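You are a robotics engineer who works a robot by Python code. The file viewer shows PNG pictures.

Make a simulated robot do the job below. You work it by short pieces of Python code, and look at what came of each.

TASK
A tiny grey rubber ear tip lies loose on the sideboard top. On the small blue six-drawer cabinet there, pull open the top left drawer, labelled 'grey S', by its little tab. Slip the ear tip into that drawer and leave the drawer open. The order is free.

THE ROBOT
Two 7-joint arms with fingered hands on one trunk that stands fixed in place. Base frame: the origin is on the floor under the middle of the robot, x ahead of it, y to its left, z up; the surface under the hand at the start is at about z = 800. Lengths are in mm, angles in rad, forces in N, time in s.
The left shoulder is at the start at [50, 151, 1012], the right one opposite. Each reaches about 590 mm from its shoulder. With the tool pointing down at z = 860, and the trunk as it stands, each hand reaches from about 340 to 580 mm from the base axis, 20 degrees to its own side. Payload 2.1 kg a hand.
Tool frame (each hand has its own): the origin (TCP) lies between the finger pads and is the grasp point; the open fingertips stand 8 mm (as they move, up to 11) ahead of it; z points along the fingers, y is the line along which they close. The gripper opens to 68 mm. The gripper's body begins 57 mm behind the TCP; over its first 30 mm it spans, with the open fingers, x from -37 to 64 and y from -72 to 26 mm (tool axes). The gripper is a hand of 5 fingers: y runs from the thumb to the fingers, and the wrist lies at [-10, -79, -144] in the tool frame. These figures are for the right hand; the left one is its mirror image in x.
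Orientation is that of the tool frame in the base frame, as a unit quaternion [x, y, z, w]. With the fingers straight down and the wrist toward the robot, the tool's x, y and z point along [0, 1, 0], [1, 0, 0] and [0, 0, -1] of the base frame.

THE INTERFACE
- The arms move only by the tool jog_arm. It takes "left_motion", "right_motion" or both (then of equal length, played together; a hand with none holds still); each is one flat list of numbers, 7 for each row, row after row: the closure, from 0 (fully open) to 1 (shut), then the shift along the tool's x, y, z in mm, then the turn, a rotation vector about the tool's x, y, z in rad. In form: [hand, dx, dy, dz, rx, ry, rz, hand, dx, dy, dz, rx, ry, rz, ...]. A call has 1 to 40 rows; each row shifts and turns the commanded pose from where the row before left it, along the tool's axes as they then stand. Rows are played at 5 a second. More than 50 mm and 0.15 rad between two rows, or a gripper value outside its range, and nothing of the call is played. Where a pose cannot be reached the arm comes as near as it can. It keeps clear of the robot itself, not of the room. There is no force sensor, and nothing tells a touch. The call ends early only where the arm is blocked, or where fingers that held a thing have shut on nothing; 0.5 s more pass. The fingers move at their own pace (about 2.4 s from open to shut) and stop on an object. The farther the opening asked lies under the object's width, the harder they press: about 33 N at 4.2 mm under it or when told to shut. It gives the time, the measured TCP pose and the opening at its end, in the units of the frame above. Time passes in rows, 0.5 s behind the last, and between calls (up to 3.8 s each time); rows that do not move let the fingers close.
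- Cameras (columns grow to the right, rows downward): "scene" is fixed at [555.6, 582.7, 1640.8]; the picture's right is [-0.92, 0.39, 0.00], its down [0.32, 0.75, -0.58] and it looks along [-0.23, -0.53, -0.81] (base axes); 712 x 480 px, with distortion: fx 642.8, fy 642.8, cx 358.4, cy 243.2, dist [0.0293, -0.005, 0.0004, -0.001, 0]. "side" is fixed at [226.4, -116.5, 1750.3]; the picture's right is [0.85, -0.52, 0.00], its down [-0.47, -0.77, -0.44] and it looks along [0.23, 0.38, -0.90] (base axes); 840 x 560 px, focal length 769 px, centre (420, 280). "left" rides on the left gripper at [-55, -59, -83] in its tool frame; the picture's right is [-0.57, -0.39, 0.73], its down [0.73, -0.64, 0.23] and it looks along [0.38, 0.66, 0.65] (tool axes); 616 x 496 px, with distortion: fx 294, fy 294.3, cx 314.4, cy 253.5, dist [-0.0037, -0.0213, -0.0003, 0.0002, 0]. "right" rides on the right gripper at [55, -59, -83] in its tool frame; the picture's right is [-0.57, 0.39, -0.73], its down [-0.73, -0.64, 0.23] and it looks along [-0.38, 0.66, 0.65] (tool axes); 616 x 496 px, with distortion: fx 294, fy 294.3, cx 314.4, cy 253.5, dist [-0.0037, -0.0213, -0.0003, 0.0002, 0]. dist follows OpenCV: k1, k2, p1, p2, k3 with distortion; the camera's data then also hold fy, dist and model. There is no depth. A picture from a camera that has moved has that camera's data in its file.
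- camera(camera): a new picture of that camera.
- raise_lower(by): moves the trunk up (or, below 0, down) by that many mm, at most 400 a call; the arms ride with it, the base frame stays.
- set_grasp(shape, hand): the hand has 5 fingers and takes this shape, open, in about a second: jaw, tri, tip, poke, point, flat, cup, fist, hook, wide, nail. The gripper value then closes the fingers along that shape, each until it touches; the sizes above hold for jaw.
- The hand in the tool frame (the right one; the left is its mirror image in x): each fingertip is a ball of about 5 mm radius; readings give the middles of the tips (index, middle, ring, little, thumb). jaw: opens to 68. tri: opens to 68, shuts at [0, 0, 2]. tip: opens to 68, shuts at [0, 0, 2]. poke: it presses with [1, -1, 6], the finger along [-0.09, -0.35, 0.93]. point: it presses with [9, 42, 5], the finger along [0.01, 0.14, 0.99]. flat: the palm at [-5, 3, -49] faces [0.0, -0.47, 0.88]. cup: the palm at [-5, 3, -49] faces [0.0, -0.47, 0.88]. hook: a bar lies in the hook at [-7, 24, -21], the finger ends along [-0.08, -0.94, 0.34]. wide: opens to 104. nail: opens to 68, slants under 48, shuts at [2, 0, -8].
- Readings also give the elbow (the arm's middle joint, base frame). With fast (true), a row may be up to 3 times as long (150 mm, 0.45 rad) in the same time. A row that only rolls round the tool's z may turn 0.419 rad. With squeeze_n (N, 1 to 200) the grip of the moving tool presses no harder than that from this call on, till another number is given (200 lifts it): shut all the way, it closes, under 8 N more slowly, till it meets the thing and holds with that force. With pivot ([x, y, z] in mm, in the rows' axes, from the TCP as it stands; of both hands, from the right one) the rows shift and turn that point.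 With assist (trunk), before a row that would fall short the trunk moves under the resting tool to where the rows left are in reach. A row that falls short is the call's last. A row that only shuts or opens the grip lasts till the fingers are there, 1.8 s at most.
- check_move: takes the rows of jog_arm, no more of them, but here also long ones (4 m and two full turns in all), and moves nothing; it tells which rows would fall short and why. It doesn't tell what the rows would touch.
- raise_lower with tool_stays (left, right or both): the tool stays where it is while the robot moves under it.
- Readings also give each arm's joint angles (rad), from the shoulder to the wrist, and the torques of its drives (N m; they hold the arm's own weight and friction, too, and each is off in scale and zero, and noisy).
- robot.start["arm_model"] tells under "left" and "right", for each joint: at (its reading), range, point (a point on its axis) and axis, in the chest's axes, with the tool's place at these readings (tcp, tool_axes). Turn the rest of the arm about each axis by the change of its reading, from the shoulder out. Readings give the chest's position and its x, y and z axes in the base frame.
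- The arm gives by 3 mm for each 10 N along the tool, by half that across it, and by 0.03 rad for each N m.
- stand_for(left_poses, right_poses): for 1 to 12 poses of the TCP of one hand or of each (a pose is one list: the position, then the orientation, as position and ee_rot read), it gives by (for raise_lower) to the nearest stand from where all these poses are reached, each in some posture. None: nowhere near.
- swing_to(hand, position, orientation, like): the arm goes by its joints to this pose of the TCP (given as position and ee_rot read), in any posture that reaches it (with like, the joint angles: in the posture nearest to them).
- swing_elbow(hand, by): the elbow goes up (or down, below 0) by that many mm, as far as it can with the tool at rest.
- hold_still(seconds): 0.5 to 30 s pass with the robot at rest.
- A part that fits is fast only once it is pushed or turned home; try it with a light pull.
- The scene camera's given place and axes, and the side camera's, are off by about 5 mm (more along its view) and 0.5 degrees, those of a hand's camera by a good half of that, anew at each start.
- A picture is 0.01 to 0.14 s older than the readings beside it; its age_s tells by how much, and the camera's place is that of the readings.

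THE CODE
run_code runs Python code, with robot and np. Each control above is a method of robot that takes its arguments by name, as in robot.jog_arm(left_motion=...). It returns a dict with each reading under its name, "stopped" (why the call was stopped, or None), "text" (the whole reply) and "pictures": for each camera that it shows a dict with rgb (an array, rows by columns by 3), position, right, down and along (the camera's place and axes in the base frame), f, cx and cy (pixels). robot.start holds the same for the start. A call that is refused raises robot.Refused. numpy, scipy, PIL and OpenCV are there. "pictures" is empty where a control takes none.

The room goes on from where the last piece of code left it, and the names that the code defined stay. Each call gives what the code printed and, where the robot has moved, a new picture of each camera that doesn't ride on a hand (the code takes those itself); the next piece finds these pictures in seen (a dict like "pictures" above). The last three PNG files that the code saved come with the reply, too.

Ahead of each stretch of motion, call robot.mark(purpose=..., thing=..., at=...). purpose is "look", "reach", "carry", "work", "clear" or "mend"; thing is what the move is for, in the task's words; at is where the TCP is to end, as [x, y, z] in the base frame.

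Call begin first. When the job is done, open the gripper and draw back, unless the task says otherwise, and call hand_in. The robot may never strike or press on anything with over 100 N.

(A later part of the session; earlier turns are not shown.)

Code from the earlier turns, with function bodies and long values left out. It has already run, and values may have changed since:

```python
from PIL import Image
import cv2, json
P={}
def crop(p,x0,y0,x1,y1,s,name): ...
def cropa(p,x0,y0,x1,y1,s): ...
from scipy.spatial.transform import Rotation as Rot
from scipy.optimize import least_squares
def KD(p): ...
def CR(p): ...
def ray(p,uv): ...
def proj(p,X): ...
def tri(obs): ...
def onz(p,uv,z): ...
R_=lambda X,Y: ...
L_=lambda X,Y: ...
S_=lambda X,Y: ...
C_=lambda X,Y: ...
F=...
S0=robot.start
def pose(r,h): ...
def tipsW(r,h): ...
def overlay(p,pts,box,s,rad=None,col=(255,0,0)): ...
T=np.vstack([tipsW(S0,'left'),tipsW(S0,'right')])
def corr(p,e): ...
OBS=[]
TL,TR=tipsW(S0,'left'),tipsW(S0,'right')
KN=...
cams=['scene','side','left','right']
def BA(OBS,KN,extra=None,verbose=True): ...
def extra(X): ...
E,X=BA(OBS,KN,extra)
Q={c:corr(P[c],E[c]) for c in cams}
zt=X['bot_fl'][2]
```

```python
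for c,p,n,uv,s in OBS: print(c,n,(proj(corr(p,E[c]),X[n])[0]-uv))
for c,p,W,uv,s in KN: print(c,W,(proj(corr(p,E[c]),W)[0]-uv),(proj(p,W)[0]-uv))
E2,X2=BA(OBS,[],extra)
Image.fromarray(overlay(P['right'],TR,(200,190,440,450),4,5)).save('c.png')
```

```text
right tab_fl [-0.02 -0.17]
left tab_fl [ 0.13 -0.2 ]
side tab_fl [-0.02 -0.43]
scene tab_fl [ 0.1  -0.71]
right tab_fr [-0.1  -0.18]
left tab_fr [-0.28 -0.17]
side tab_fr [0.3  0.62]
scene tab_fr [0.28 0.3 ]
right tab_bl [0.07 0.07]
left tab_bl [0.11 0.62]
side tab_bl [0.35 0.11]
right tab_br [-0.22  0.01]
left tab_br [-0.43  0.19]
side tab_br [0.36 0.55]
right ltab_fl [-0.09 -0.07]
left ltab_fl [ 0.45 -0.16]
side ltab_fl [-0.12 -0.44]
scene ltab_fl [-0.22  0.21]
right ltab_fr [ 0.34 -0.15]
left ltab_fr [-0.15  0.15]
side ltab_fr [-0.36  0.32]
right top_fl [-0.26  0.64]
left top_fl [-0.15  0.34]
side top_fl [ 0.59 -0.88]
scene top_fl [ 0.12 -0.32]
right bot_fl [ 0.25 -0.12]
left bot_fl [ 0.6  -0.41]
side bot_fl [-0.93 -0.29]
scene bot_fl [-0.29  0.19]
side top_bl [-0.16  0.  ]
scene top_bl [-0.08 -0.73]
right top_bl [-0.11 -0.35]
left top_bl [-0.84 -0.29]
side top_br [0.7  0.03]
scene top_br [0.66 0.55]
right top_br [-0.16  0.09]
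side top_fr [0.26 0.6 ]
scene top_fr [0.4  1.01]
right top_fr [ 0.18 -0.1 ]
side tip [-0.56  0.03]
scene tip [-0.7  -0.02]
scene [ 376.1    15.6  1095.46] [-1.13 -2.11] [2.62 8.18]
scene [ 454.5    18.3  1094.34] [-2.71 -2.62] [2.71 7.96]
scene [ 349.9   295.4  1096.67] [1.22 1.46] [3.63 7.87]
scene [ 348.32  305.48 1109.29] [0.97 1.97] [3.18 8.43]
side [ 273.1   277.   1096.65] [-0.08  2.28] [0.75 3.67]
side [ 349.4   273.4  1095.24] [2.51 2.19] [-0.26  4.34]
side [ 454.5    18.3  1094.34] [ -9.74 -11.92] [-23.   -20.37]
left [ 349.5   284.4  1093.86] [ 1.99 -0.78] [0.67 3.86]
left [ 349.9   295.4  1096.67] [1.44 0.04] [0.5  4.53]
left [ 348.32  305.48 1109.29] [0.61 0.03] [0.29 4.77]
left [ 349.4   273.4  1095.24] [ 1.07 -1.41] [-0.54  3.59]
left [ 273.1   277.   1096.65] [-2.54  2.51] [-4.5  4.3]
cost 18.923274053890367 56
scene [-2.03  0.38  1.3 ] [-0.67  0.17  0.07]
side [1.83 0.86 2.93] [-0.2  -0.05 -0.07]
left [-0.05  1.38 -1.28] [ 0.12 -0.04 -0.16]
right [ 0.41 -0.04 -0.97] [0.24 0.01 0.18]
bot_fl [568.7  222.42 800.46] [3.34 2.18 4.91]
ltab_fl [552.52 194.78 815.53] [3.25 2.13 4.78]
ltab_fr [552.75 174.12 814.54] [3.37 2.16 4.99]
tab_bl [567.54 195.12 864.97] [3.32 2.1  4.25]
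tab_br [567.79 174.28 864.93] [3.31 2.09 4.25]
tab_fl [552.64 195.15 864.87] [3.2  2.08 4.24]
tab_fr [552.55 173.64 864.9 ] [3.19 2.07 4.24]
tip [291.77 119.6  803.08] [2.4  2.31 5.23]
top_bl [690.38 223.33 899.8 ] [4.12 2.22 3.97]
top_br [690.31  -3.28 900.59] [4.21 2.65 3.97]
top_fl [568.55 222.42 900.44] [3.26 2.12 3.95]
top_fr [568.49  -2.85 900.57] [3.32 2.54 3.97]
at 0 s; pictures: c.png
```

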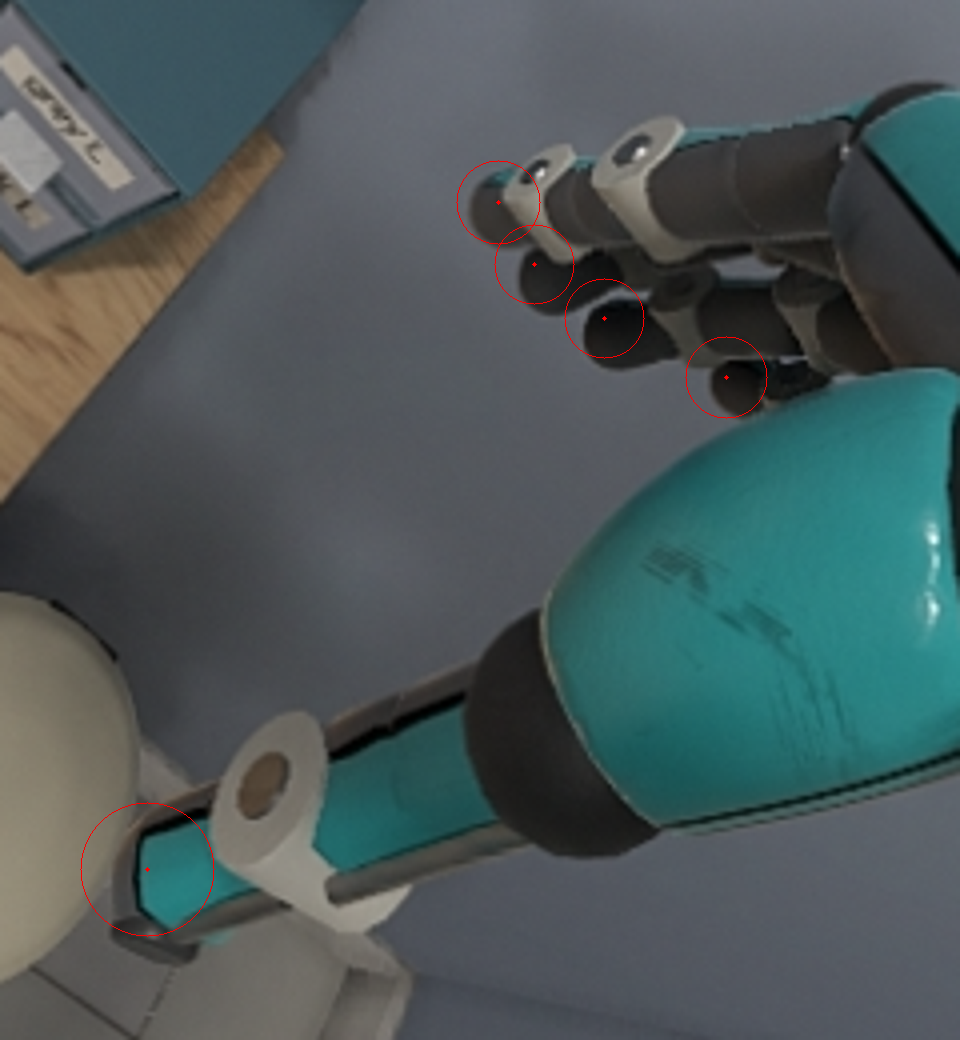

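```python
KN=[k for i,k in enumerate(KN) if i!=6]
KN+=[('right',P['right'],TR[1],(200+550/4,190+280/4),2),('right',P['right'],TR[2],(200+617/4,190+334/4),2),('right',P['right'],TR[3],(200+743/4,190+387/4),2),('right',P['right'],TR[0],(200+504/4,190+210/4),2)]
E,X=BA(OBS,KN,extra)
Q={c:corr(P[c],E[c]) for c in cams}
zt=X['bot_fl'][2]
print('edge',onz(Q['side'],(344+30/14,422+10/14),zt),onz(Q['side'],(344+340/14,422+545/14),zt),onz(Q['scene'],(359,194),zt),onz(Q['scene'],(516,478),zt))
print('bowl',tri([(Q['side'],(403.5,248)),(Q['scene'],(340,431))]))
AM=S0['arm_model']
def fk(h,q,r=S0,pts=False):
    m=AM[h]; T=np.eye(4); out=[]
    for i in range(7):
        a=np.array(m['axis'][i]);p=np.array(m['point'][i]); out.append(T[:3,:3]@p+T[:3,3])
        R=Rot.from_rotvec(a/np.linalg.norm(a)*(q[i]-m['at'][i])).as_matrix()
        A=np.eye(4);A[:3,:3]=R;A[:3,3]=p-R@p; T=T@A
    C=np.array(r['chest axes']).T; c=np.array(r['chest position'])
    p=c+C@(T[:3,:3]@m['tcp']+T[:3,3]); R=C@T[:3,:3]@np.array(m['tool_axes']).T
    if pts: return p,R,c+np.array(out)@C.T
    return p,R
def ik(h,p,R,q0,r=S0,w=0.3):
    rg=np.array(AM[h]['range']); q0=np.clip(q0,rg[:,0]+.011,rg[:,1]-.011)
    def f(q):
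        a,B=fk(h,q,r); return np.r_[a-p,200*Rot.from_matrix(B@R.T).as_rotvec(),w*(q-q0)]
    s=least_squares(f,q0,bounds=(rg[:,0]+.01,rg[:,1]-.01)); return s.x,np.linalg.norm(s.fun[:6])
def ori(yaw,pitch):
    # yaw: heading of tool y (deg from +x); pitch: tool z under the horizontal, leaning to +x for yaw=+-90
    a=np.radians(yaw); y=np.array([np.cos(a),np.sin(a),0]); f=np.array([np.sin(a),-np.cos(a),0])*(1 if yaw>=0 else -1)
    b=np.radians(pitch); z=f*np.cos(b)+np.array([0,0,-np.sin(b)]); return np.array([np.cross(y,z),y,z]).T
for h in ['left','right']:
  q0=np.array(S0[h+'_joint angles'])
  for nm,p,os_ in [('tab',[558,184,864],[(90,20),(90,35),(90,50),(-90,20),(-90,35),(-90,50),(-90,65)]),('pulled',[488,184,864],[(90,20),(90,35),(90,50),(-90,20),(-90,35),(-90,50)]),('tip',[292,120,812],[(90,90),(45,90),(0,90),(-45,90),(-90,90)]),('drop',[535,184,875],[(90,90),(90,60),(45,90),(0,90),(-45,90),(-90,90),(-90,65)])]:
    for o in os_:
        q,e=ik(h,np.array(p,float),ori(*o),q0); pts=fk(h,q,pts=True)[2]
        print(h,nm,o,round(e,1),q,pts[3].round(),pts[5].round())
```

```text
cost 24.89209075341613 86
scene [ 1.62 -0.07  0.46] [-0.73  0.1   0.02]
side [1.49 1.17 4.76] [-0.16 -0.16 -0.09]
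left [-0.36  2.14  0.96] [ 0.05  0.05 -0.1 ]
right [-1.53 -0.85 -1.98] [ 0.22 -0.04  0.14]
bot_fl [566.79 224.16 800.71] [1.31 0.82 2.29]
ltab_fl [550.65 196.58 815.85] [1.26 0.81 2.18]
ltab_fr [550.91 175.97 814.87] [1.5  0.92 2.6 ]
tab_bl [565.65 196.88 865.16] [1.3  0.81 1.79]
tab_br [565.92 176.12 865.1 ] [1.3  0.81 1.79]
tab_fl [550.76 196.92 865.06] [1.2  0.77 1.77]
tab_fr [550.69 175.48 865.09] [1.19 0.77 1.78]
tip [290.28 121.33 803.65] [0.92 0.97 2.68]
top_bl [688.32 225.12 899.64] [1.68 0.92 1.7 ]
top_br [688.43  -1.11 900.58] [1.71 1.3  1.69]
top_fl [566.65 224.11 900.43] [1.23 0.76 1.64]
top_fr [566.77  -0.74 900.62] [1.26 1.13 1.67]
edge [283.7  155.52 800.71] [283.7   99.54 800.71] [282.48 -45.04 800.71] [282.21 457.56 800.71]
bowl (array([466.74, 321.46, 821.82]), [[-0.2, 0.0], [-0.2, 0.0]])
left tab (90, 20) 0.0 [ 1.29  0.37 -1.31  1.05 -0.12 -1.31  2.96] [246. 207. 934.] [420. 105. 904.]
left tab (90, 35) 0.0 [ 1.39  0.33 -1.29  0.97  0.14 -1.36  2.67] [255. 199. 953.] [435. 105. 938.]
left tab (90, 50) 0.0 [ 1.54  0.2  -1.39  0.65  0.46 -1.34  2.39] [266. 169. 981.] [458. 105. 968.]
left tab (-90, 20) 0.0 [ 1.1   0.49 -0.46  0.84  1.7  -0.79 -2.45] [224. 244. 918.] [426. 263. 923.]
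left tab (-90, 35) 0.0 [ 1.33  0.46 -0.66  0.59  1.68 -0.95 -2.25] [245. 233. 957.] [446. 263. 955.]
left tab (-90, 50) 13.8 [ 1.56  0.35 -1.01  0.24  1.88 -1.09 -2.17] [261. 206. 996.] [457. 257. 980.]
left tab (-90, 65) 37.8 [ 1.63  0.35 -1.29  0.24  2.02 -1.18 -1.96] [ 263.  202. 1004.] [460. 249. 996.]
left pulled (90, 20) 0.0 [ 1.12  0.61 -1.23  1.65 -0.2  -1.63  2.93] [214. 256. 913.] [350. 105. 904.]
left pulled (90, 35) 0.0 [ 1.2   0.58 -1.18  1.61  0.06 -1.7   2.7 ] [225. 252. 928.] [365. 105. 938.]
left pulled (90, 50) 0.0 [ 1.33  0.53 -1.2   1.47  0.31 -1.77  2.51] [239. 241. 949.] [388. 105. 968.]
left pulled (-90, 20) 0.0 [ 1.63  1.05 -1.88  1.52  0.42  0.21 -0.29] [178. 328. 996.] [356. 263. 922.]
left pulled (-90, 35) 0.0 [ 1.02  0.88 -0.75  1.43  1.65 -0.77 -1.78] [179. 307. 930.] [376. 263. 955.]
left pulled (-90, 50) 0.0 [ 1.21  0.78 -0.82  1.22  1.66 -1.05 -1.65] [205. 292. 948.] [403. 263. 981.]
left tip (90, 90) 14.0 [ 1.67  0.54 -1.78  1.99  1.39 -2.    2.99] [ 249.  241. 1000.] [294.  48. 957.]
left tip (45, 90) 0.0 [ 1.53  0.7  -1.7   2.37  0.88 -2.    2.39] [228. 273. 977.] [229.  71. 956.]
left tip (0, 90) 5.1 [ 0.43  0.63 -0.49  2.5   0.35 -1.86  0.82] [123. 269. 844.] [219. 129. 955.]
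left tip (-45, 90) 0.0 [ 1.27  1.27 -1.41  2.37  1.05 -0.88  0.42] [132. 351. 979.] [243. 183. 956.]
left tip (-90, 90) 0.0 [ 1.16  1.12 -1.18  2.04  1.77 -1.1  -0.81] [153. 337. 961.] [302. 199. 956.]
left drop (90, 90) 42.9 [ 1.65  0.   -1.    0.24  0.36 -1.62  1.7 ] [ 268.  130. 1015.] [ 470.  111. 1017.]
left drop (90, 60) 0.0 [ 1.59  0.25 -1.37  0.76  0.56 -1.54  2.25] [266. 180. 992.] [455. 105. 995.]
left drop (45, 90) 0.3 [ 1.71  0.08 -1.46  0.25  0.92 -1.24  1.04] [ 269.  143. 1016.] [ 472.  135. 1019.]
left drop (0, 90) 0.0 [ 1.6   0.45 -1.23  0.75  1.11 -1.08  0.3 ] [ 256.  224. 1000.] [ 456.  194. 1019.]
left drop (-45, 90) 19.2 [ 1.65  0.32 -1.04  0.24  1.57 -1.18 -0.96] [ 264.  198. 1015.] [ 462.  241. 1017.]
left drop (-90, 90) 66.3 [ 1.65  0.32 -0.91  0.24  1.56 -1.51 -1.65] [ 263.  200. 1016.] [ 461.  245. 1020.]
left drop (-90, 65) 20.0 [ 1.65  0.36 -1.21  0.24  1.94 -1.27 -1.94] [ 262.  205. 1010.] [ 459.  256. 1008.]
right tab (90, 20) 42.7 [ 1.54 -0.39 -1.91  0.39 -2.85  0.09 -2.99] [238. -46. 972.] [394.  76. 928.]
right tab (90, 35) 54.9 [ 1.7  -0.39 -2.34  0.51 -2.19  0.04 -2.99] [244. -51. 995.] [398.  71. 942.]
right tab (90, 50) 70.6 [ 1.77 -0.39 -2.56  0.45 -2.85 -0.27 -1.93] [ 246.  -55. 1005.] [414.  52. 962.]
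right tab (-90, 20) 126.7 [ 1.52 -0.39 -1.76  0.7  -2.85  1.35  0.02] [237. -45. 972.] [347. 121. 931.]
right tab (-90, 35) 128.7 [ 1.5  -0.39 -1.57  0.68 -2.83  1.37 -0.2 ] [237. -44. 974.] [353. 121. 950.]
right tab (-90, 50) 136.5 [ 1.57 -0.39 -1.57  0.65 -2.58  1.39 -0.36] [240. -44. 988.] [362. 117. 972.]
right tab (-90, 65) 149.3 [ 1.63 -0.39 -1.57  0.61 -2.36  1.42 -0.51] [241. -44. 999.] [371. 111. 990.]
right pulled (90, 20) 6.2 [ 1.63 -0.39 -2.04  0.69 -2.85  0.35 -2.79] [241. -47. 987.] [359. 108. 928.]
right pulled (90, 35) 8.9 [ 1.79 -0.39 -2.24  0.73 -2.19  0.22 -2.99] [ 244.  -49. 1013.] [369.  98. 951.]
right pulled (90, 50) 35.1 [ 1.94 -0.39 -2.44  0.87 -1.76  0.11 -2.99] [ 244.  -53. 1040.] [370.  87. 963.]
right pulled (-90, 20) 101.7 [ 1.5  -0.39 -1.75  0.92 -2.85  1.61  0.09] [236. -45. 969.] [307. 141. 928.]
right pulled (-90, 35) 101.8 [ 1.47 -0.39 -1.57  0.89 -2.83  1.63 -0.13] [236. -44. 968.] [315. 142. 949.]
right pulled (-90, 50) 107.5 [ 1.57 -0.39 -1.57  0.85 -2.55  1.62 -0.25] [239. -44. 987.] [329. 138. 975.]
right tip (90, 90) 11.7 [ 1.9   0.06 -2.04  1.73 -1.57  0.44 -2.99] [ 266. -142. 1044.] [288.  39. 955.]
right tip (45, 90) 0.0 [ 1.52  0.09 -1.66  1.87 -2.36  1.21 -2.01] [ 264. -145.  969.] [243.  57. 956.]
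right tip (0, 90) 0.0 [ 1.56 -0.18 -1.71  1.71 -2.34  1.7  -1.24] [256. -87. 978.] [213. 110. 956.]
right tip (-45, 90) 8.7 [ 1.51 -0.39 -1.66  1.33 -2.14  2.   -0.7 ] [237. -44. 974.] [229. 158. 957.]
right tip (-90, 90) 36.4 [ 1.58 -0.39 -1.68  1.12 -1.7   2.   -0.06] [239. -44. 987.] [274. 155. 965.]
right drop (90, 90) 146.6 [ 1.9  -0.2  -2.14  0.99 -1.57  0.28 -2.99] [ 257.  -86. 1040.] [374.  69. 978.]
right drop (90, 60) 83.6 [ 1.95 -0.39 -2.55  0.81 -1.6   0.01 -2.99] [ 245.  -55. 1040.] [384.  72. 965.]
right drop (45, 90) 77.6 [ 1.71 -0.39 -1.72  0.4  -1.59  0.68 -2.99] [ 241.  -45. 1009.] [ 401.   81. 1002.]
right drop (0, 90) 83.9 [ 1.68 -0.39 -1.57  0.51 -2.19  0.95 -2.06] [ 241.  -44. 1007.] [ 386.   98. 1003.]
right drop (-45, 90) 123.1 [ 1.69 -0.39 -1.57  0.59 -2.26  1.32 -1.35] [ 241.  -44. 1010.] [ 374.  110. 1009.]
right drop (-90, 90) 167.2 [ 1.73 -0.39 -1.57  0.56 -2.02  1.58 -0.71] [ 241.  -44. 1018.] [ 378.  106. 1021.]
right drop (-90, 65) 137.7 [ 1.66 -0.39 -1.57  0.66 -2.33  1.5  -0.48] [ 241.  -44. 1005.] [ 363.  118. 1000.]
at 0 s; pictures: none, as the robot has not moved
```

```python
from scipy.spatial.transform import Slerp
from scipy.interpolate import CubicSpline
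def rows_from(poses,p0,R0):
    out=[];p,R=np.array(p0,float),R0
    for g,p1,R1 in poses:
        out+=[float(g),*map(float,R.T@(np.array(p1)-p)),*map(float,Rot.from_matrix(R.T@R1).as_rotvec())]; p,R=np.array(p1,float),R1
    return out
def bez(pts,t):
    pts=[np.array(p,float) for p in pts]
    while len(pts)>1: pts=[a+(b-a)*t for a,b in zip(pts,pts[1:])]
    return pts[0]
def ease(t): return t*t*(3-2*t)*0.7+0.3*t
def path(pts,R0,R1,g0,g1,n,rot=(0,1)):
    sl=Slerp([0,1],Rot.from_matrix([R0,R1])); out=[]
    for i in range(1,n+1):
        t=min(1,ease(i/n)); u=float(np.clip((t-rot[0])/(rot[1]-rot[0]),0,1))
        out.append((g0+(g1-g0)*min(1,2*t),bez(pts,t),sl(u).as_matrix()))
    return out
def show(r):
    print({k:r[k] for k in r if k.startswith('left') or k in('stopped','time_s','chest position')})
robot.mark(purpose='reach',thing="tab of the drawer 'grey S'",at=[557,186,864])
r=robot.set_grasp(shape='tip',hand='left'); show(r)
pc,Rc=pose(r,'left')
Rt=ori(-90,30)
pp=path([pc,[400,235,1010],[470,190,915],[520,186,882]],Rc,Rt,0,.45,22)
print(robot.check_move(left_motion=rows_from(pp+[(.45,[557,186,864],Rt),(1,[520,186,864],Rt),(1,[480,186,864],Rt)],pc,Rc))['text'])
q=np.array(r['left_joint angles'])
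for g,p,R in pp:
    q,e=ik('left',p,R,q,r); pts=fk('left',q,r,True)[2]; print(p,round(e,1),q,pts[3].round(),pts[5].round())
L=robot.camera(camera='left')['pictures']['left']; Sd=robot.camera(camera='side')['pictures']['side']; Sc=robot.camera(camera='scene')['pictures']['scene']
Image.fromarray(overlay(corr(L,E['left']),tipsW(r,'left'),(100,150,450,470),3,5)).save('a.png')
Image.fromarray(np.hstack([overlay(corr(Sd,E['side']),tipsW(r,'left'),(200,140,340,280),5,5),overlay(corr(Sc,E['scene']),tipsW(r,'left'),(390,160,530,300),5,5)])).save('b.png')
```

```text
{'stopped': None, 'time_s': 0.9, 'left_position': [310.7, 277.3, 1097.6], 'left_ee_rot': [0.707, 0.707, -0.001, 0.0], 'left_opening': 65.5, 'left_shape': 'tip', 'left_fingertips': [[0.0, 38.1, 2.3], [5.9, -2.3, -28.7], [16.1, -4.6, -32.1], [24.1, -6.5, -34.9], [-0.5, -38.0, 0.7]], 'left_joint angles': [2.133, 1.164, -0.923, 1.669, 1.522, -2.021, 0.464], 'left_joint torques': [3.27, -1.86, 1.56, -0.17, -0.08, 0.18, 0.0], 'left_elbow': [140.2, 340.4, 1068.9], 'chest position': [33.8, 1.7, 1015.2]}
every row is in reach
left fingertips at the last pose, as now bent (base frame): [[480.0, 147.0, 864.0], [457.0, 187.0, 884.0], [458.0, 190.0, 896.0], [459.0, 191.0, 903.0], [479.0, 224.0, 864.0]]
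[ 315.46  275.03 1092.9 ] 0.0 [ 2.1   1.17 -0.94  1.67  1.51 -1.96  0.43] [ 139.  344. 1066.] [ 235.  285. 1236.]
[ 322.26  271.76 1086.11] 0.0 [ 2.06  1.18 -0.94  1.7   1.5  -1.91  0.4 ] [ 139.  345. 1062.] [ 239.  282. 1227.]
[ 330.83  267.58 1077.42] 0.0 [ 2.02  1.2  -0.95  1.74  1.49 -1.84  0.37] [ 138.  347. 1058.] [ 244.  278. 1217.]
[ 340.88  262.6  1067.04] 0.0 [ 1.97  1.21 -0.96  1.78  1.48 -1.75  0.33] [ 137.  348. 1052.] [ 250.  273. 1204.]
[ 352.13  256.94 1055.21] 0.0 [ 1.92  1.23 -0.97  1.83  1.46 -1.66  0.28] [ 137.  349. 1047.] [ 257.  269. 1189.]
[ 364.31  250.75 1042.18] 0.0 [ 1.86  1.24 -0.99  1.86  1.43 -1.55  0.23] [ 137.  350. 1041.] [ 265.  264. 1173.]
[ 377.13  244.16 1028.22] 0.0 [ 1.81  1.25 -1.01  1.89  1.4  -1.44  0.17] [ 137.  351. 1035.] [ 273.  259. 1155.]
[ 390.35  237.36 1013.64] 0.0 [ 1.75  1.25 -1.04  1.91  1.35 -1.32  0.1 ] [ 138.  351. 1029.] [ 282.  255. 1136.]
[403.73 230.5  998.76] 0.0 [ 1.69  1.24 -1.06  1.92  1.31 -1.21  0.02] [ 140.  350. 1023.] [ 291.  252. 1117.]
[417.04 223.75 983.88] 0.0 [ 1.63  1.23 -1.09  1.92  1.27 -1.09 -0.07] [ 143.  349. 1018.] [ 301.  249. 1098.]
[430.09 217.29 969.33] 0.0 [ 1.58  1.21 -1.12  1.9   1.24 -0.98 -0.17] [ 147.  347. 1011.] [ 311.  247. 1078.]
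[442.69 211.25 955.38] 0.0 [ 1.53  1.19 -1.14  1.86  1.22 -0.87 -0.29] [ 152.  345. 1005.] [ 321.  246. 1060.]
[454.7  205.78 942.32] 0.0 [ 1.49  1.16 -1.17  1.81  1.23 -0.77 -0.42] [ 157.  342. 1000.] [ 331.  246. 1043.]
[465.98 200.96 930.35] 0.0 [ 1.46  1.13 -1.19  1.75  1.27 -0.68 -0.58] [162. 338. 994.] [ 341.  247. 1027.]
[476.42 196.87 919.63] 0.0 [ 1.43  1.09 -1.2   1.69  1.34 -0.61 -0.77] [168. 334. 989.] [ 351.  249. 1013.]
[485.93 193.52 910.29] 0.0 [ 1.4   1.06 -1.2   1.61  1.44 -0.56 -0.99] [174. 329. 983.] [ 361.  251. 1000.]
[494.43 190.9  902.35] 0.0 [ 1.36  1.01 -1.18  1.53  1.56 -0.53 -1.22] [180. 324. 976.] [370. 253. 990.]
[501.87 188.96 895.82] 0.0 [ 1.32  0.97 -1.14  1.46  1.67 -0.54 -1.45] [185. 318. 970.] [378. 256. 981.]
[508.19 187.62 890.62] 0.0 [ 1.29  0.93 -1.09  1.38  1.76 -0.57 -1.64] [190. 312. 963.] [386. 259. 974.]
[513.35 186.75 886.66] 0.0 [ 1.27  0.89 -1.05  1.32  1.82 -0.6  -1.8 ] [194. 307. 958.] [392. 261. 969.]
[517.3  186.25 883.83] 0.0 [ 1.25  0.86 -1.02  1.26  1.87 -0.63 -1.91] [198. 302. 955.] [397. 264. 965.]
[520. 186. 882.] 0.0 [ 1.24  0.84 -1.    1.22  1.9  -0.66 -1.99] [200. 299. 953.] [400. 265. 963.]
at 1 s; pictures: scene, side, a.png, b.png
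```

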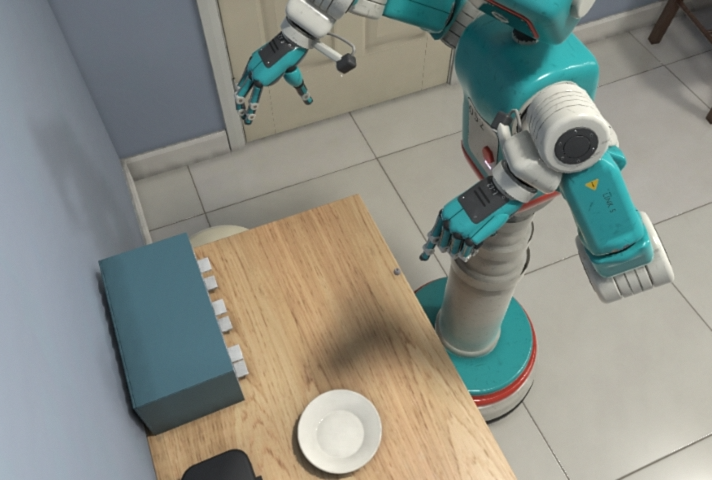

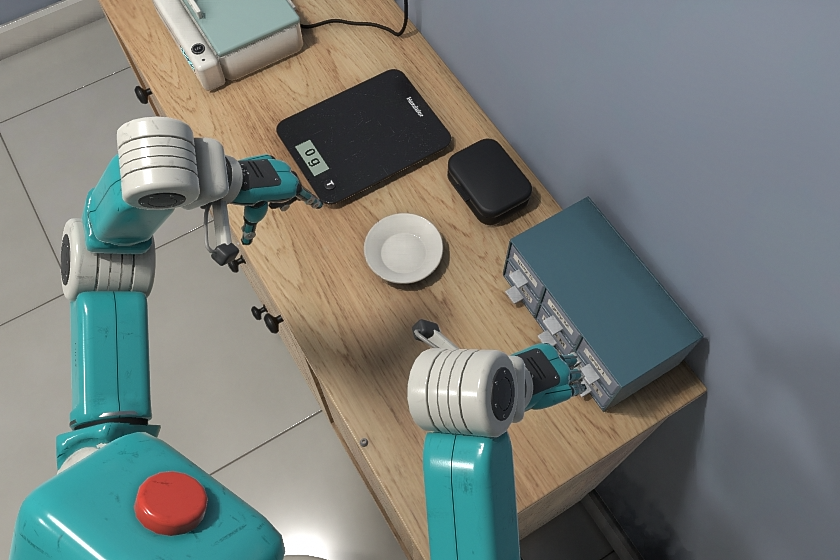

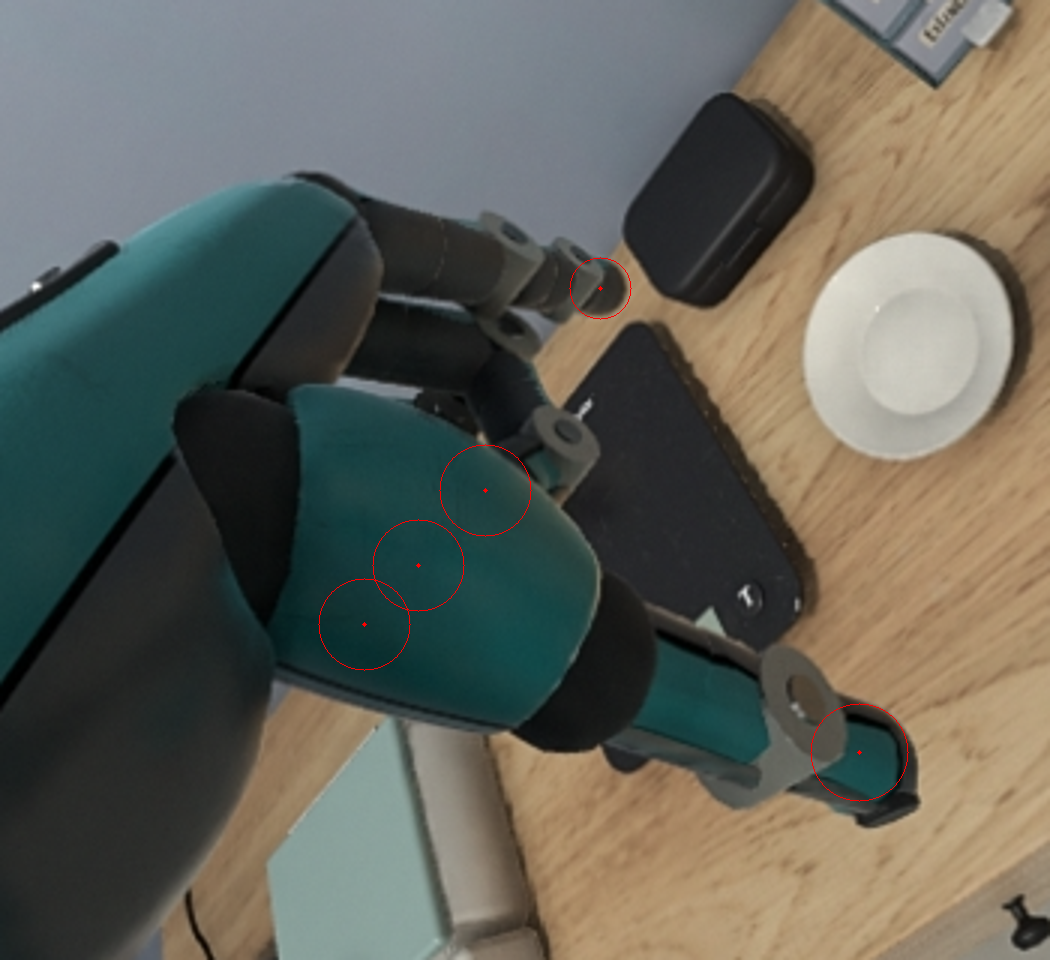

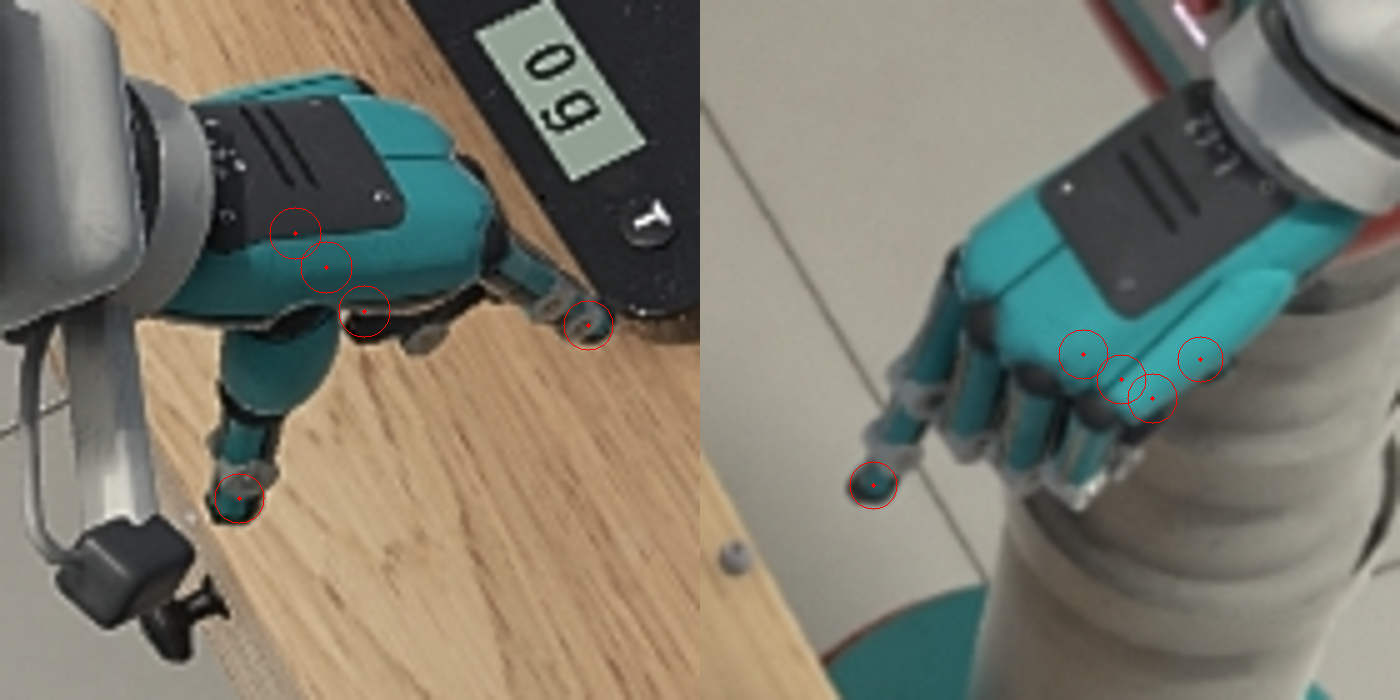

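```python
def go(pp,**kw):
    global pc,Rc,r
    r=robot.jog_arm(left_motion=rows_from(pp,pc,Rc),**kw)
    pc,Rc=np.array(pp[-1][1],float),pp[-1][2]
    show(r); p,R=pose(r,'left'); print('err',p-pc,np.degrees(Rot.from_matrix(R@Rc.T).as_rotvec())); print('tips',tipsW(r,'left')[[0,4]])
    if r['stopped']: print(r['text'])
def snap():
    return {c:robot.camera(camera=c)['pictures'][c] for c in cams}
pp=path([pc,[400,235,1010],[475,188,905],[530,186,875]],Rc,Rt,0,.45,20)
go(pp)
P1=snap(); r1=r
tabpts=np.array([X[k] for k in('tab_fl','tab_fr','tab_bl','tab_br','ltab_fl','ltab_fr','top_fl','bot_fl')])
Image.fromarray(overlay(corr(P1['left'],E['left']),np.vstack([tabpts,tipsW(r,'left')[[0,4]]]),(0,0,616,496),2)).save('a.png')
Image.fromarray(overlay(corr(P1['right'],E['right']),np.vstack([tabpts,tipsW(r,'left')[[0,4]]]),(20,30,200,210),5)).save('b.png')
```

```text
{'stopped': None, 'time_s': 6.0, 'left_position': [528.5, 184.1, 877.7], 'left_ee_rot': [0.866, 0.001, 0.5, 0.001], 'left_opening': 36.5, 'left_shape': 'tip', 'left_fingertips': [[-0.5, 24.0, 2.6], [5.6, -3.2, -30.9], [17.4, -4.4, -36.3], [24.3, -4.6, -40.4], [0.1, -23.5, 1.5]], 'left_joint angles': [1.258, 0.826, -1.037, 1.208, 1.92, -0.628, -2.011], 'left_joint torques': [6.35, 1.33, 2.46, 0.72, 0.14, 0.19, 0.02], 'left_elbow': [203.4, 297.8, 953.2], "left joints allow a turn about the tool's z of": [3.491, -6.283], 'chest position': [36.4, 1.4, 1015.1]}
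err [-1.5 -1.9  2.7] [-0.16 -0.    0.04]
tips [[530.52 160.1  876.03]
 [529.83 207.6  876.97]]
at 6 s; pictures: scene, side, a.png, b.png
```

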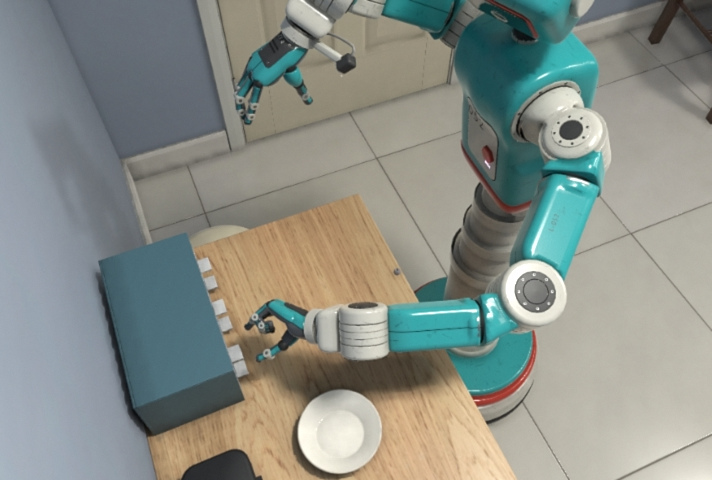

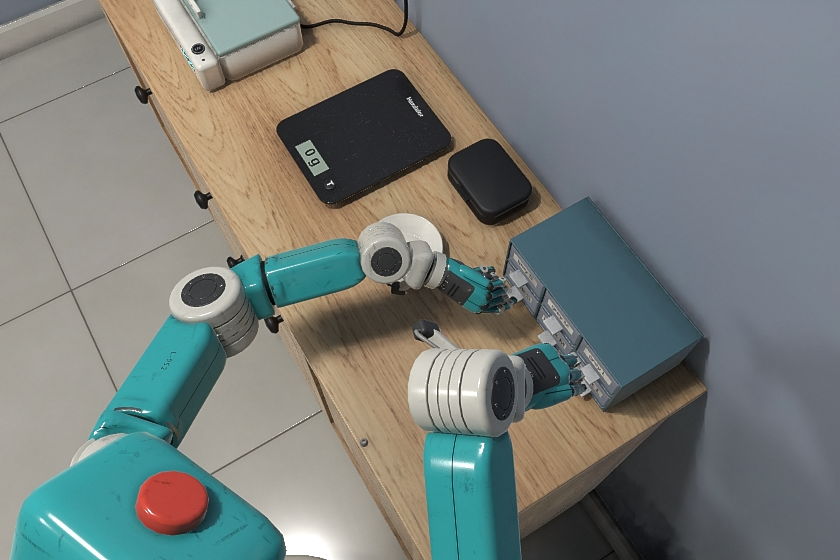

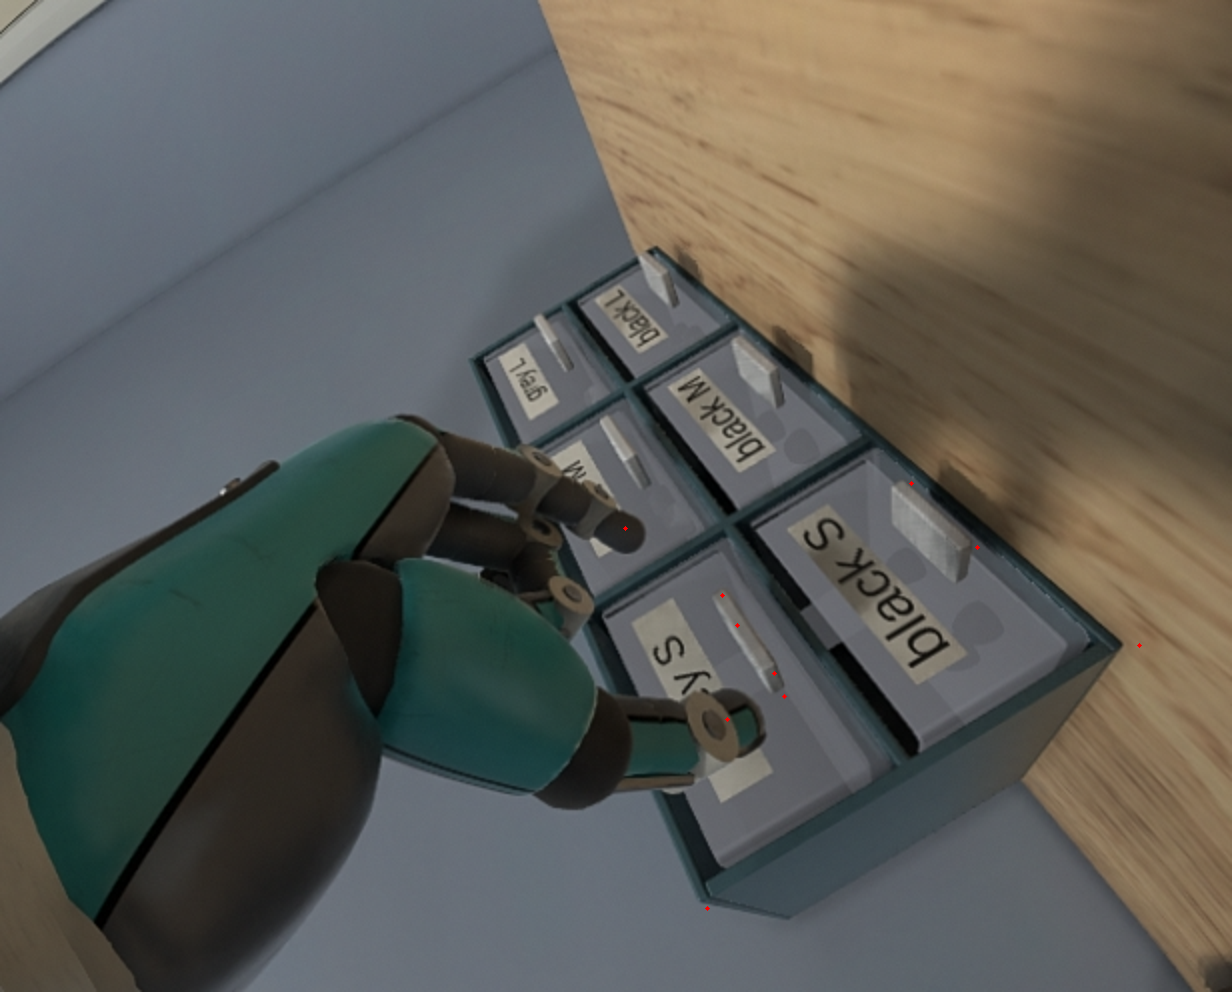

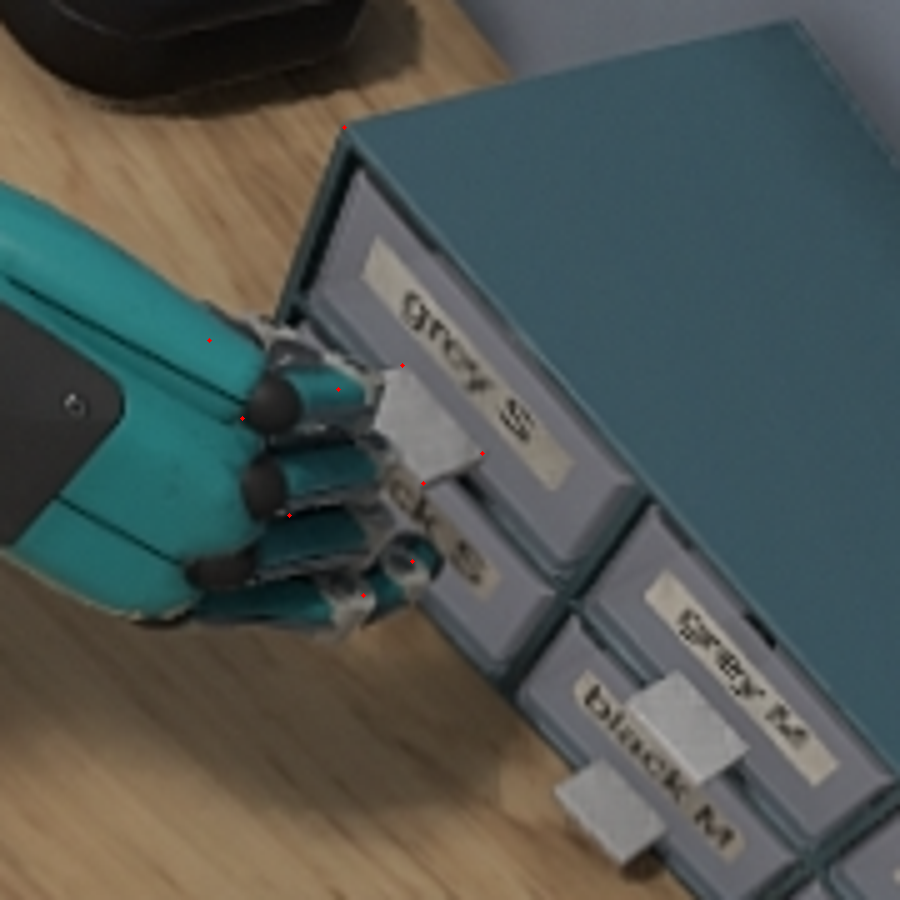

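```python
def bright(a,g=1.6): return np.clip(a.astype(float)*g,0,255).astype(np.uint8)
Image.fromarray(bright(cropa(P1['left'],280,230,500,400,6))).save('a.png')
rr=robot.camera(camera='left'); print(rr['text'])
```

```text
taken
at 6 s; pictures: a.png
```

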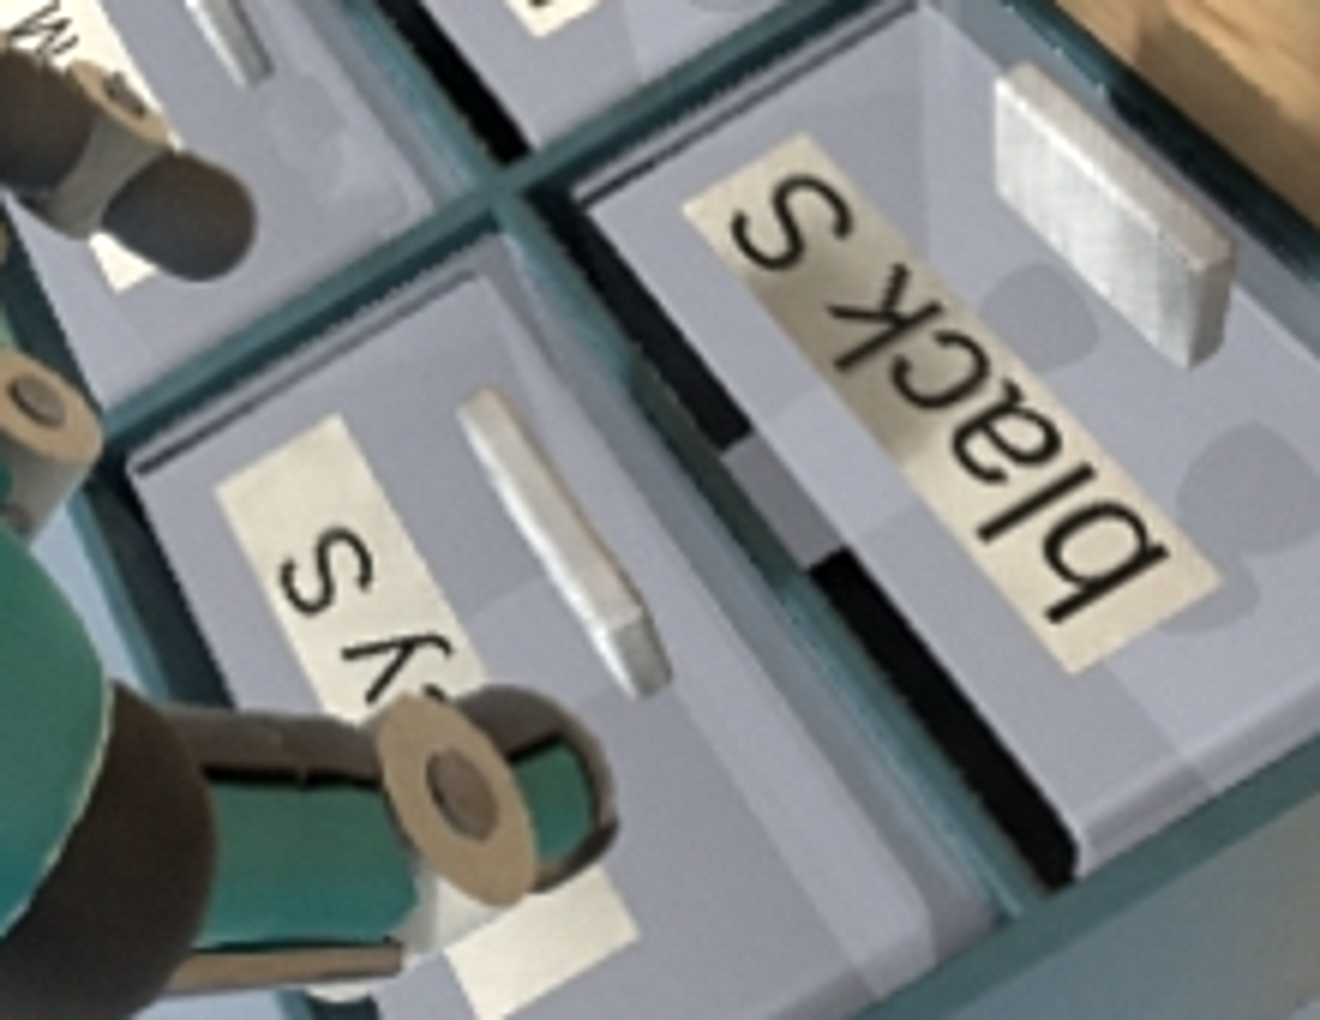

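```python
print(rr.keys()); print(P1['left']['position'],rr['pictures']['left']['position'],P1['left']['age_s']); 
if 'left_position' in rr: show(rr)
Image.fromarray(bright(cropa(rr['pictures']['left'],280,230,500,400,6))).save('a.png')
Z=lambda X,Y:(280+X/6,230+Y/6)
new={'tab_fl':Z(602,628),'tab_fr':Z(458,410),'tab_bl':Z(640,702),'ltab_fl':Z(1198,272),'ltab_fr':Z(994,82),'bot_fl':(561.5,323),'top_fl':(351,451),'top_fr':(235,180),'top_bl':(395,459)}
OBS1=OBS+[('left',P1['left'],k,np.array(v),0.8) for k,v in new.items()]
T1=tipsW(r1,'left')
KN1=KN+[('left',P1['left'],T1[0],Z(195,218),1.5)]
E,X=BA(OBS1,KN1,extra)
def onx(p,uv,x):
    o,d=ray(p,uv); return o+d*(x-o[0])/d[0]
q1=corr(P1['left'],E['left'])
for uv in [Z(602,628),Z(640,603),Z(458,410),Z(492,386)]: print(onx(q1,uv,X['tab_fl'][0]))
```

```text
dict_keys(['stopped', 'text', 'taken', 'pictures'])
[429.  242.6 870.5] [429.  242.6 870.5] 0.02
cost 32.56240440926968 106
scene [1.08 1.23 1.98] [-0.59  0.14  0.07]
side [1.36 1.38 5.33] [-0.16 -0.16  0.  ]
left [-0.24  1.23 -1.52] [-0.1   0.04 -0.22]
right [-1.5  -1.05 -2.13] [ 0.11 -0.05  0.18]
bot_fl [566.2  223.57 801.61] [0.78 0.48 0.65]
ltab_fl [549.67 195.76 817.78] [0.73 0.5  0.58]
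ltab_fr [549.15 174.92 818.02] [0.75 0.54 0.59]
tab_bl [564.72 196.06 866.41] [0.72 0.5  0.44]
tab_br [564.96 175.37 866.41] [0.75 0.56 0.5 ]
tab_fl [549.76 195.94 866.36] [0.67 0.48 0.41]
tab_fr [549.86 174.83 866.44] [0.65 0.49 0.43]
tip [289.96 121.11 805.1 ] [0.77 0.84 1.73]
top_bl [687.54 224.2  900.07] [0.9  0.63 0.52]
top_br [687.3   -1.56 901.07] [0.92 0.87 0.6 ]
top_fl [566.21 223.61 900.88] [0.69 0.47 0.42]
top_fr [565.88  -1.03 901.08] [0.64 0.72 0.51]
[549.76 195.58 866.33]
[549.76 195.45 863.14]
[549.76 174.98 866.61]
[549.76 174.71 863.38]
at 6 s; pictures: a.png
```

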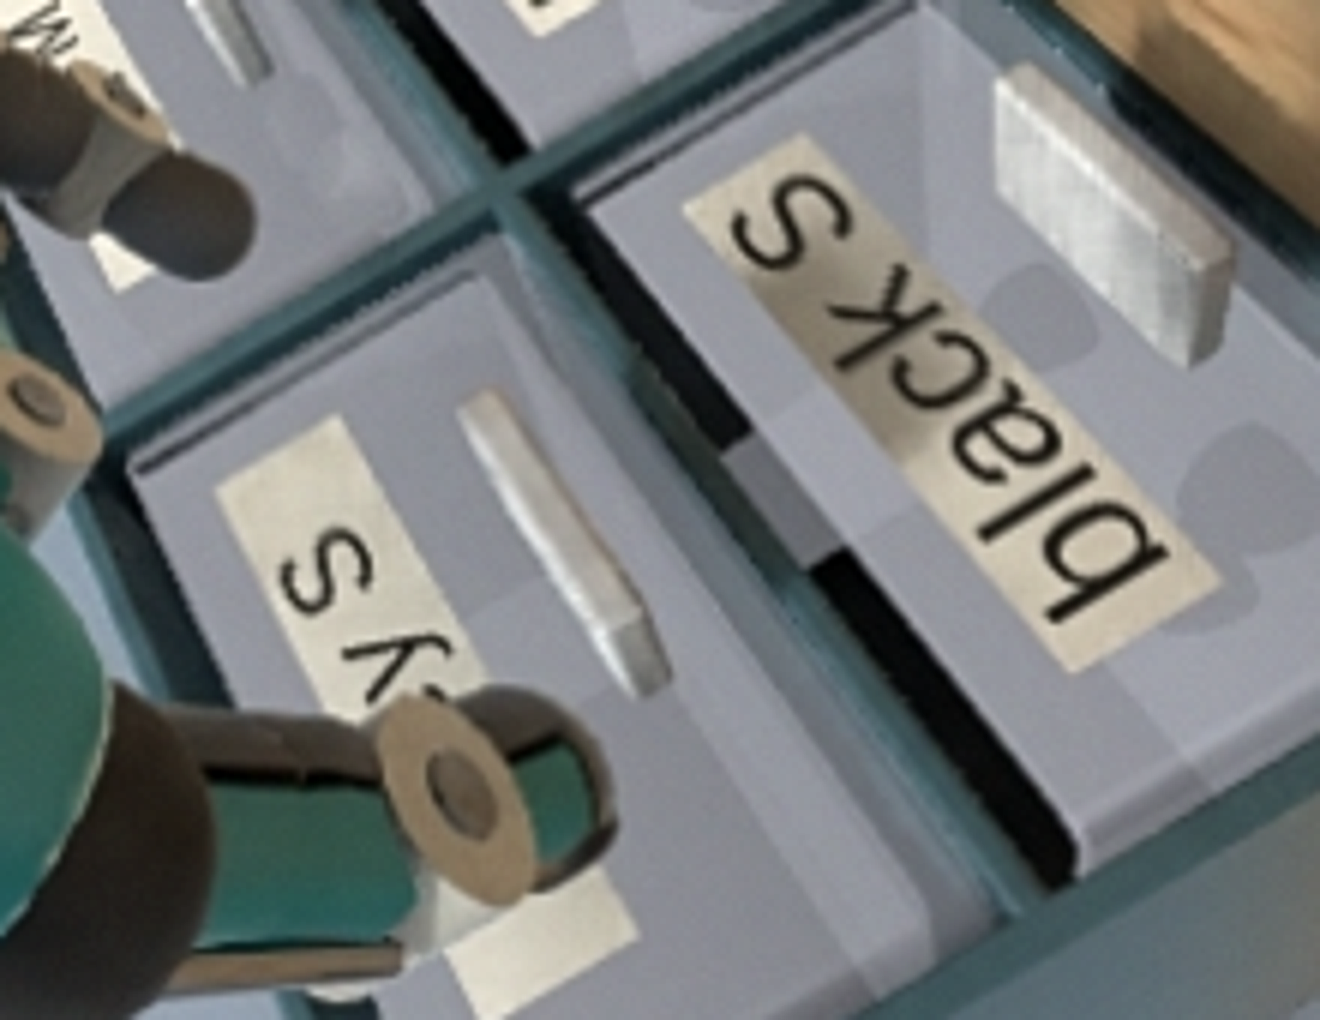

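```python
pc,_=pose(r,'left')
tgt=np.array([556.0,185.3,865.6])
robot.mark(purpose='reach',thing="tab of the drawer 'grey S'",at=tgt.tolist())
go(path([pc,[543,185,868],tgt],Rc,Rt,.45,.55,5))
P2=snap(); r2=r
tabpts=np.array([X[k] for k in('tab_fl','tab_fr','tab_bl','tab_br','ltab_fl','ltab_fr','top_fl','bot_fl')])
Image.fromarray(bright(overlay(corr(P2['left'],E['left']),np.vstack([tabpts,tipsW(r,'left')[[0,4]]]),(250,220,500,400),5))).save('a.png')
Image.fromarray(overlay(corr(P2['scene'],E['scene']),np.vstack([tabpts,tipsW(r,'left')[[0,4]]]),(200,310,300,400),9)).save('b.png')
```

```text
{'stopped': None, 'time_s': 7.5, 'left_position': [557.8, 186.1, 864.3], 'left_ee_rot': [0.866, 0.001, 0.5, 0.001], 'left_opening': 29.8, 'left_shape': 'tip', 'left_fingertips': [[-0.3, 19.8, 3.4], [5.6, -3.2, -30.9], [16.6, -5.2, -36.5], [24.0, -4.4, -40.0], [-0.2, -21.4, 2.7]], 'left_joint angles': [1.299, 0.621, -0.956, 0.826, 1.991, -0.744, -2.267], 'left_joint torques': [7.05, 1.18, 2.15, 1.4, 0.21, 0.11, 0.03], 'left_elbow': [233.1, 259.0, 950.7], "left joints allow a turn about the tool's z of": [3.491, -6.283], 'chest position': [36.5, 1.3, 1015.1]}
err [ 1.8  0.8 -1.3] [-0.16 -0.    0.04]
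tips [[560.61 166.3  862.39]
 [560.02 207.5  862.72]]
at 7 s; pictures: scene, side, a.png, b.png
```

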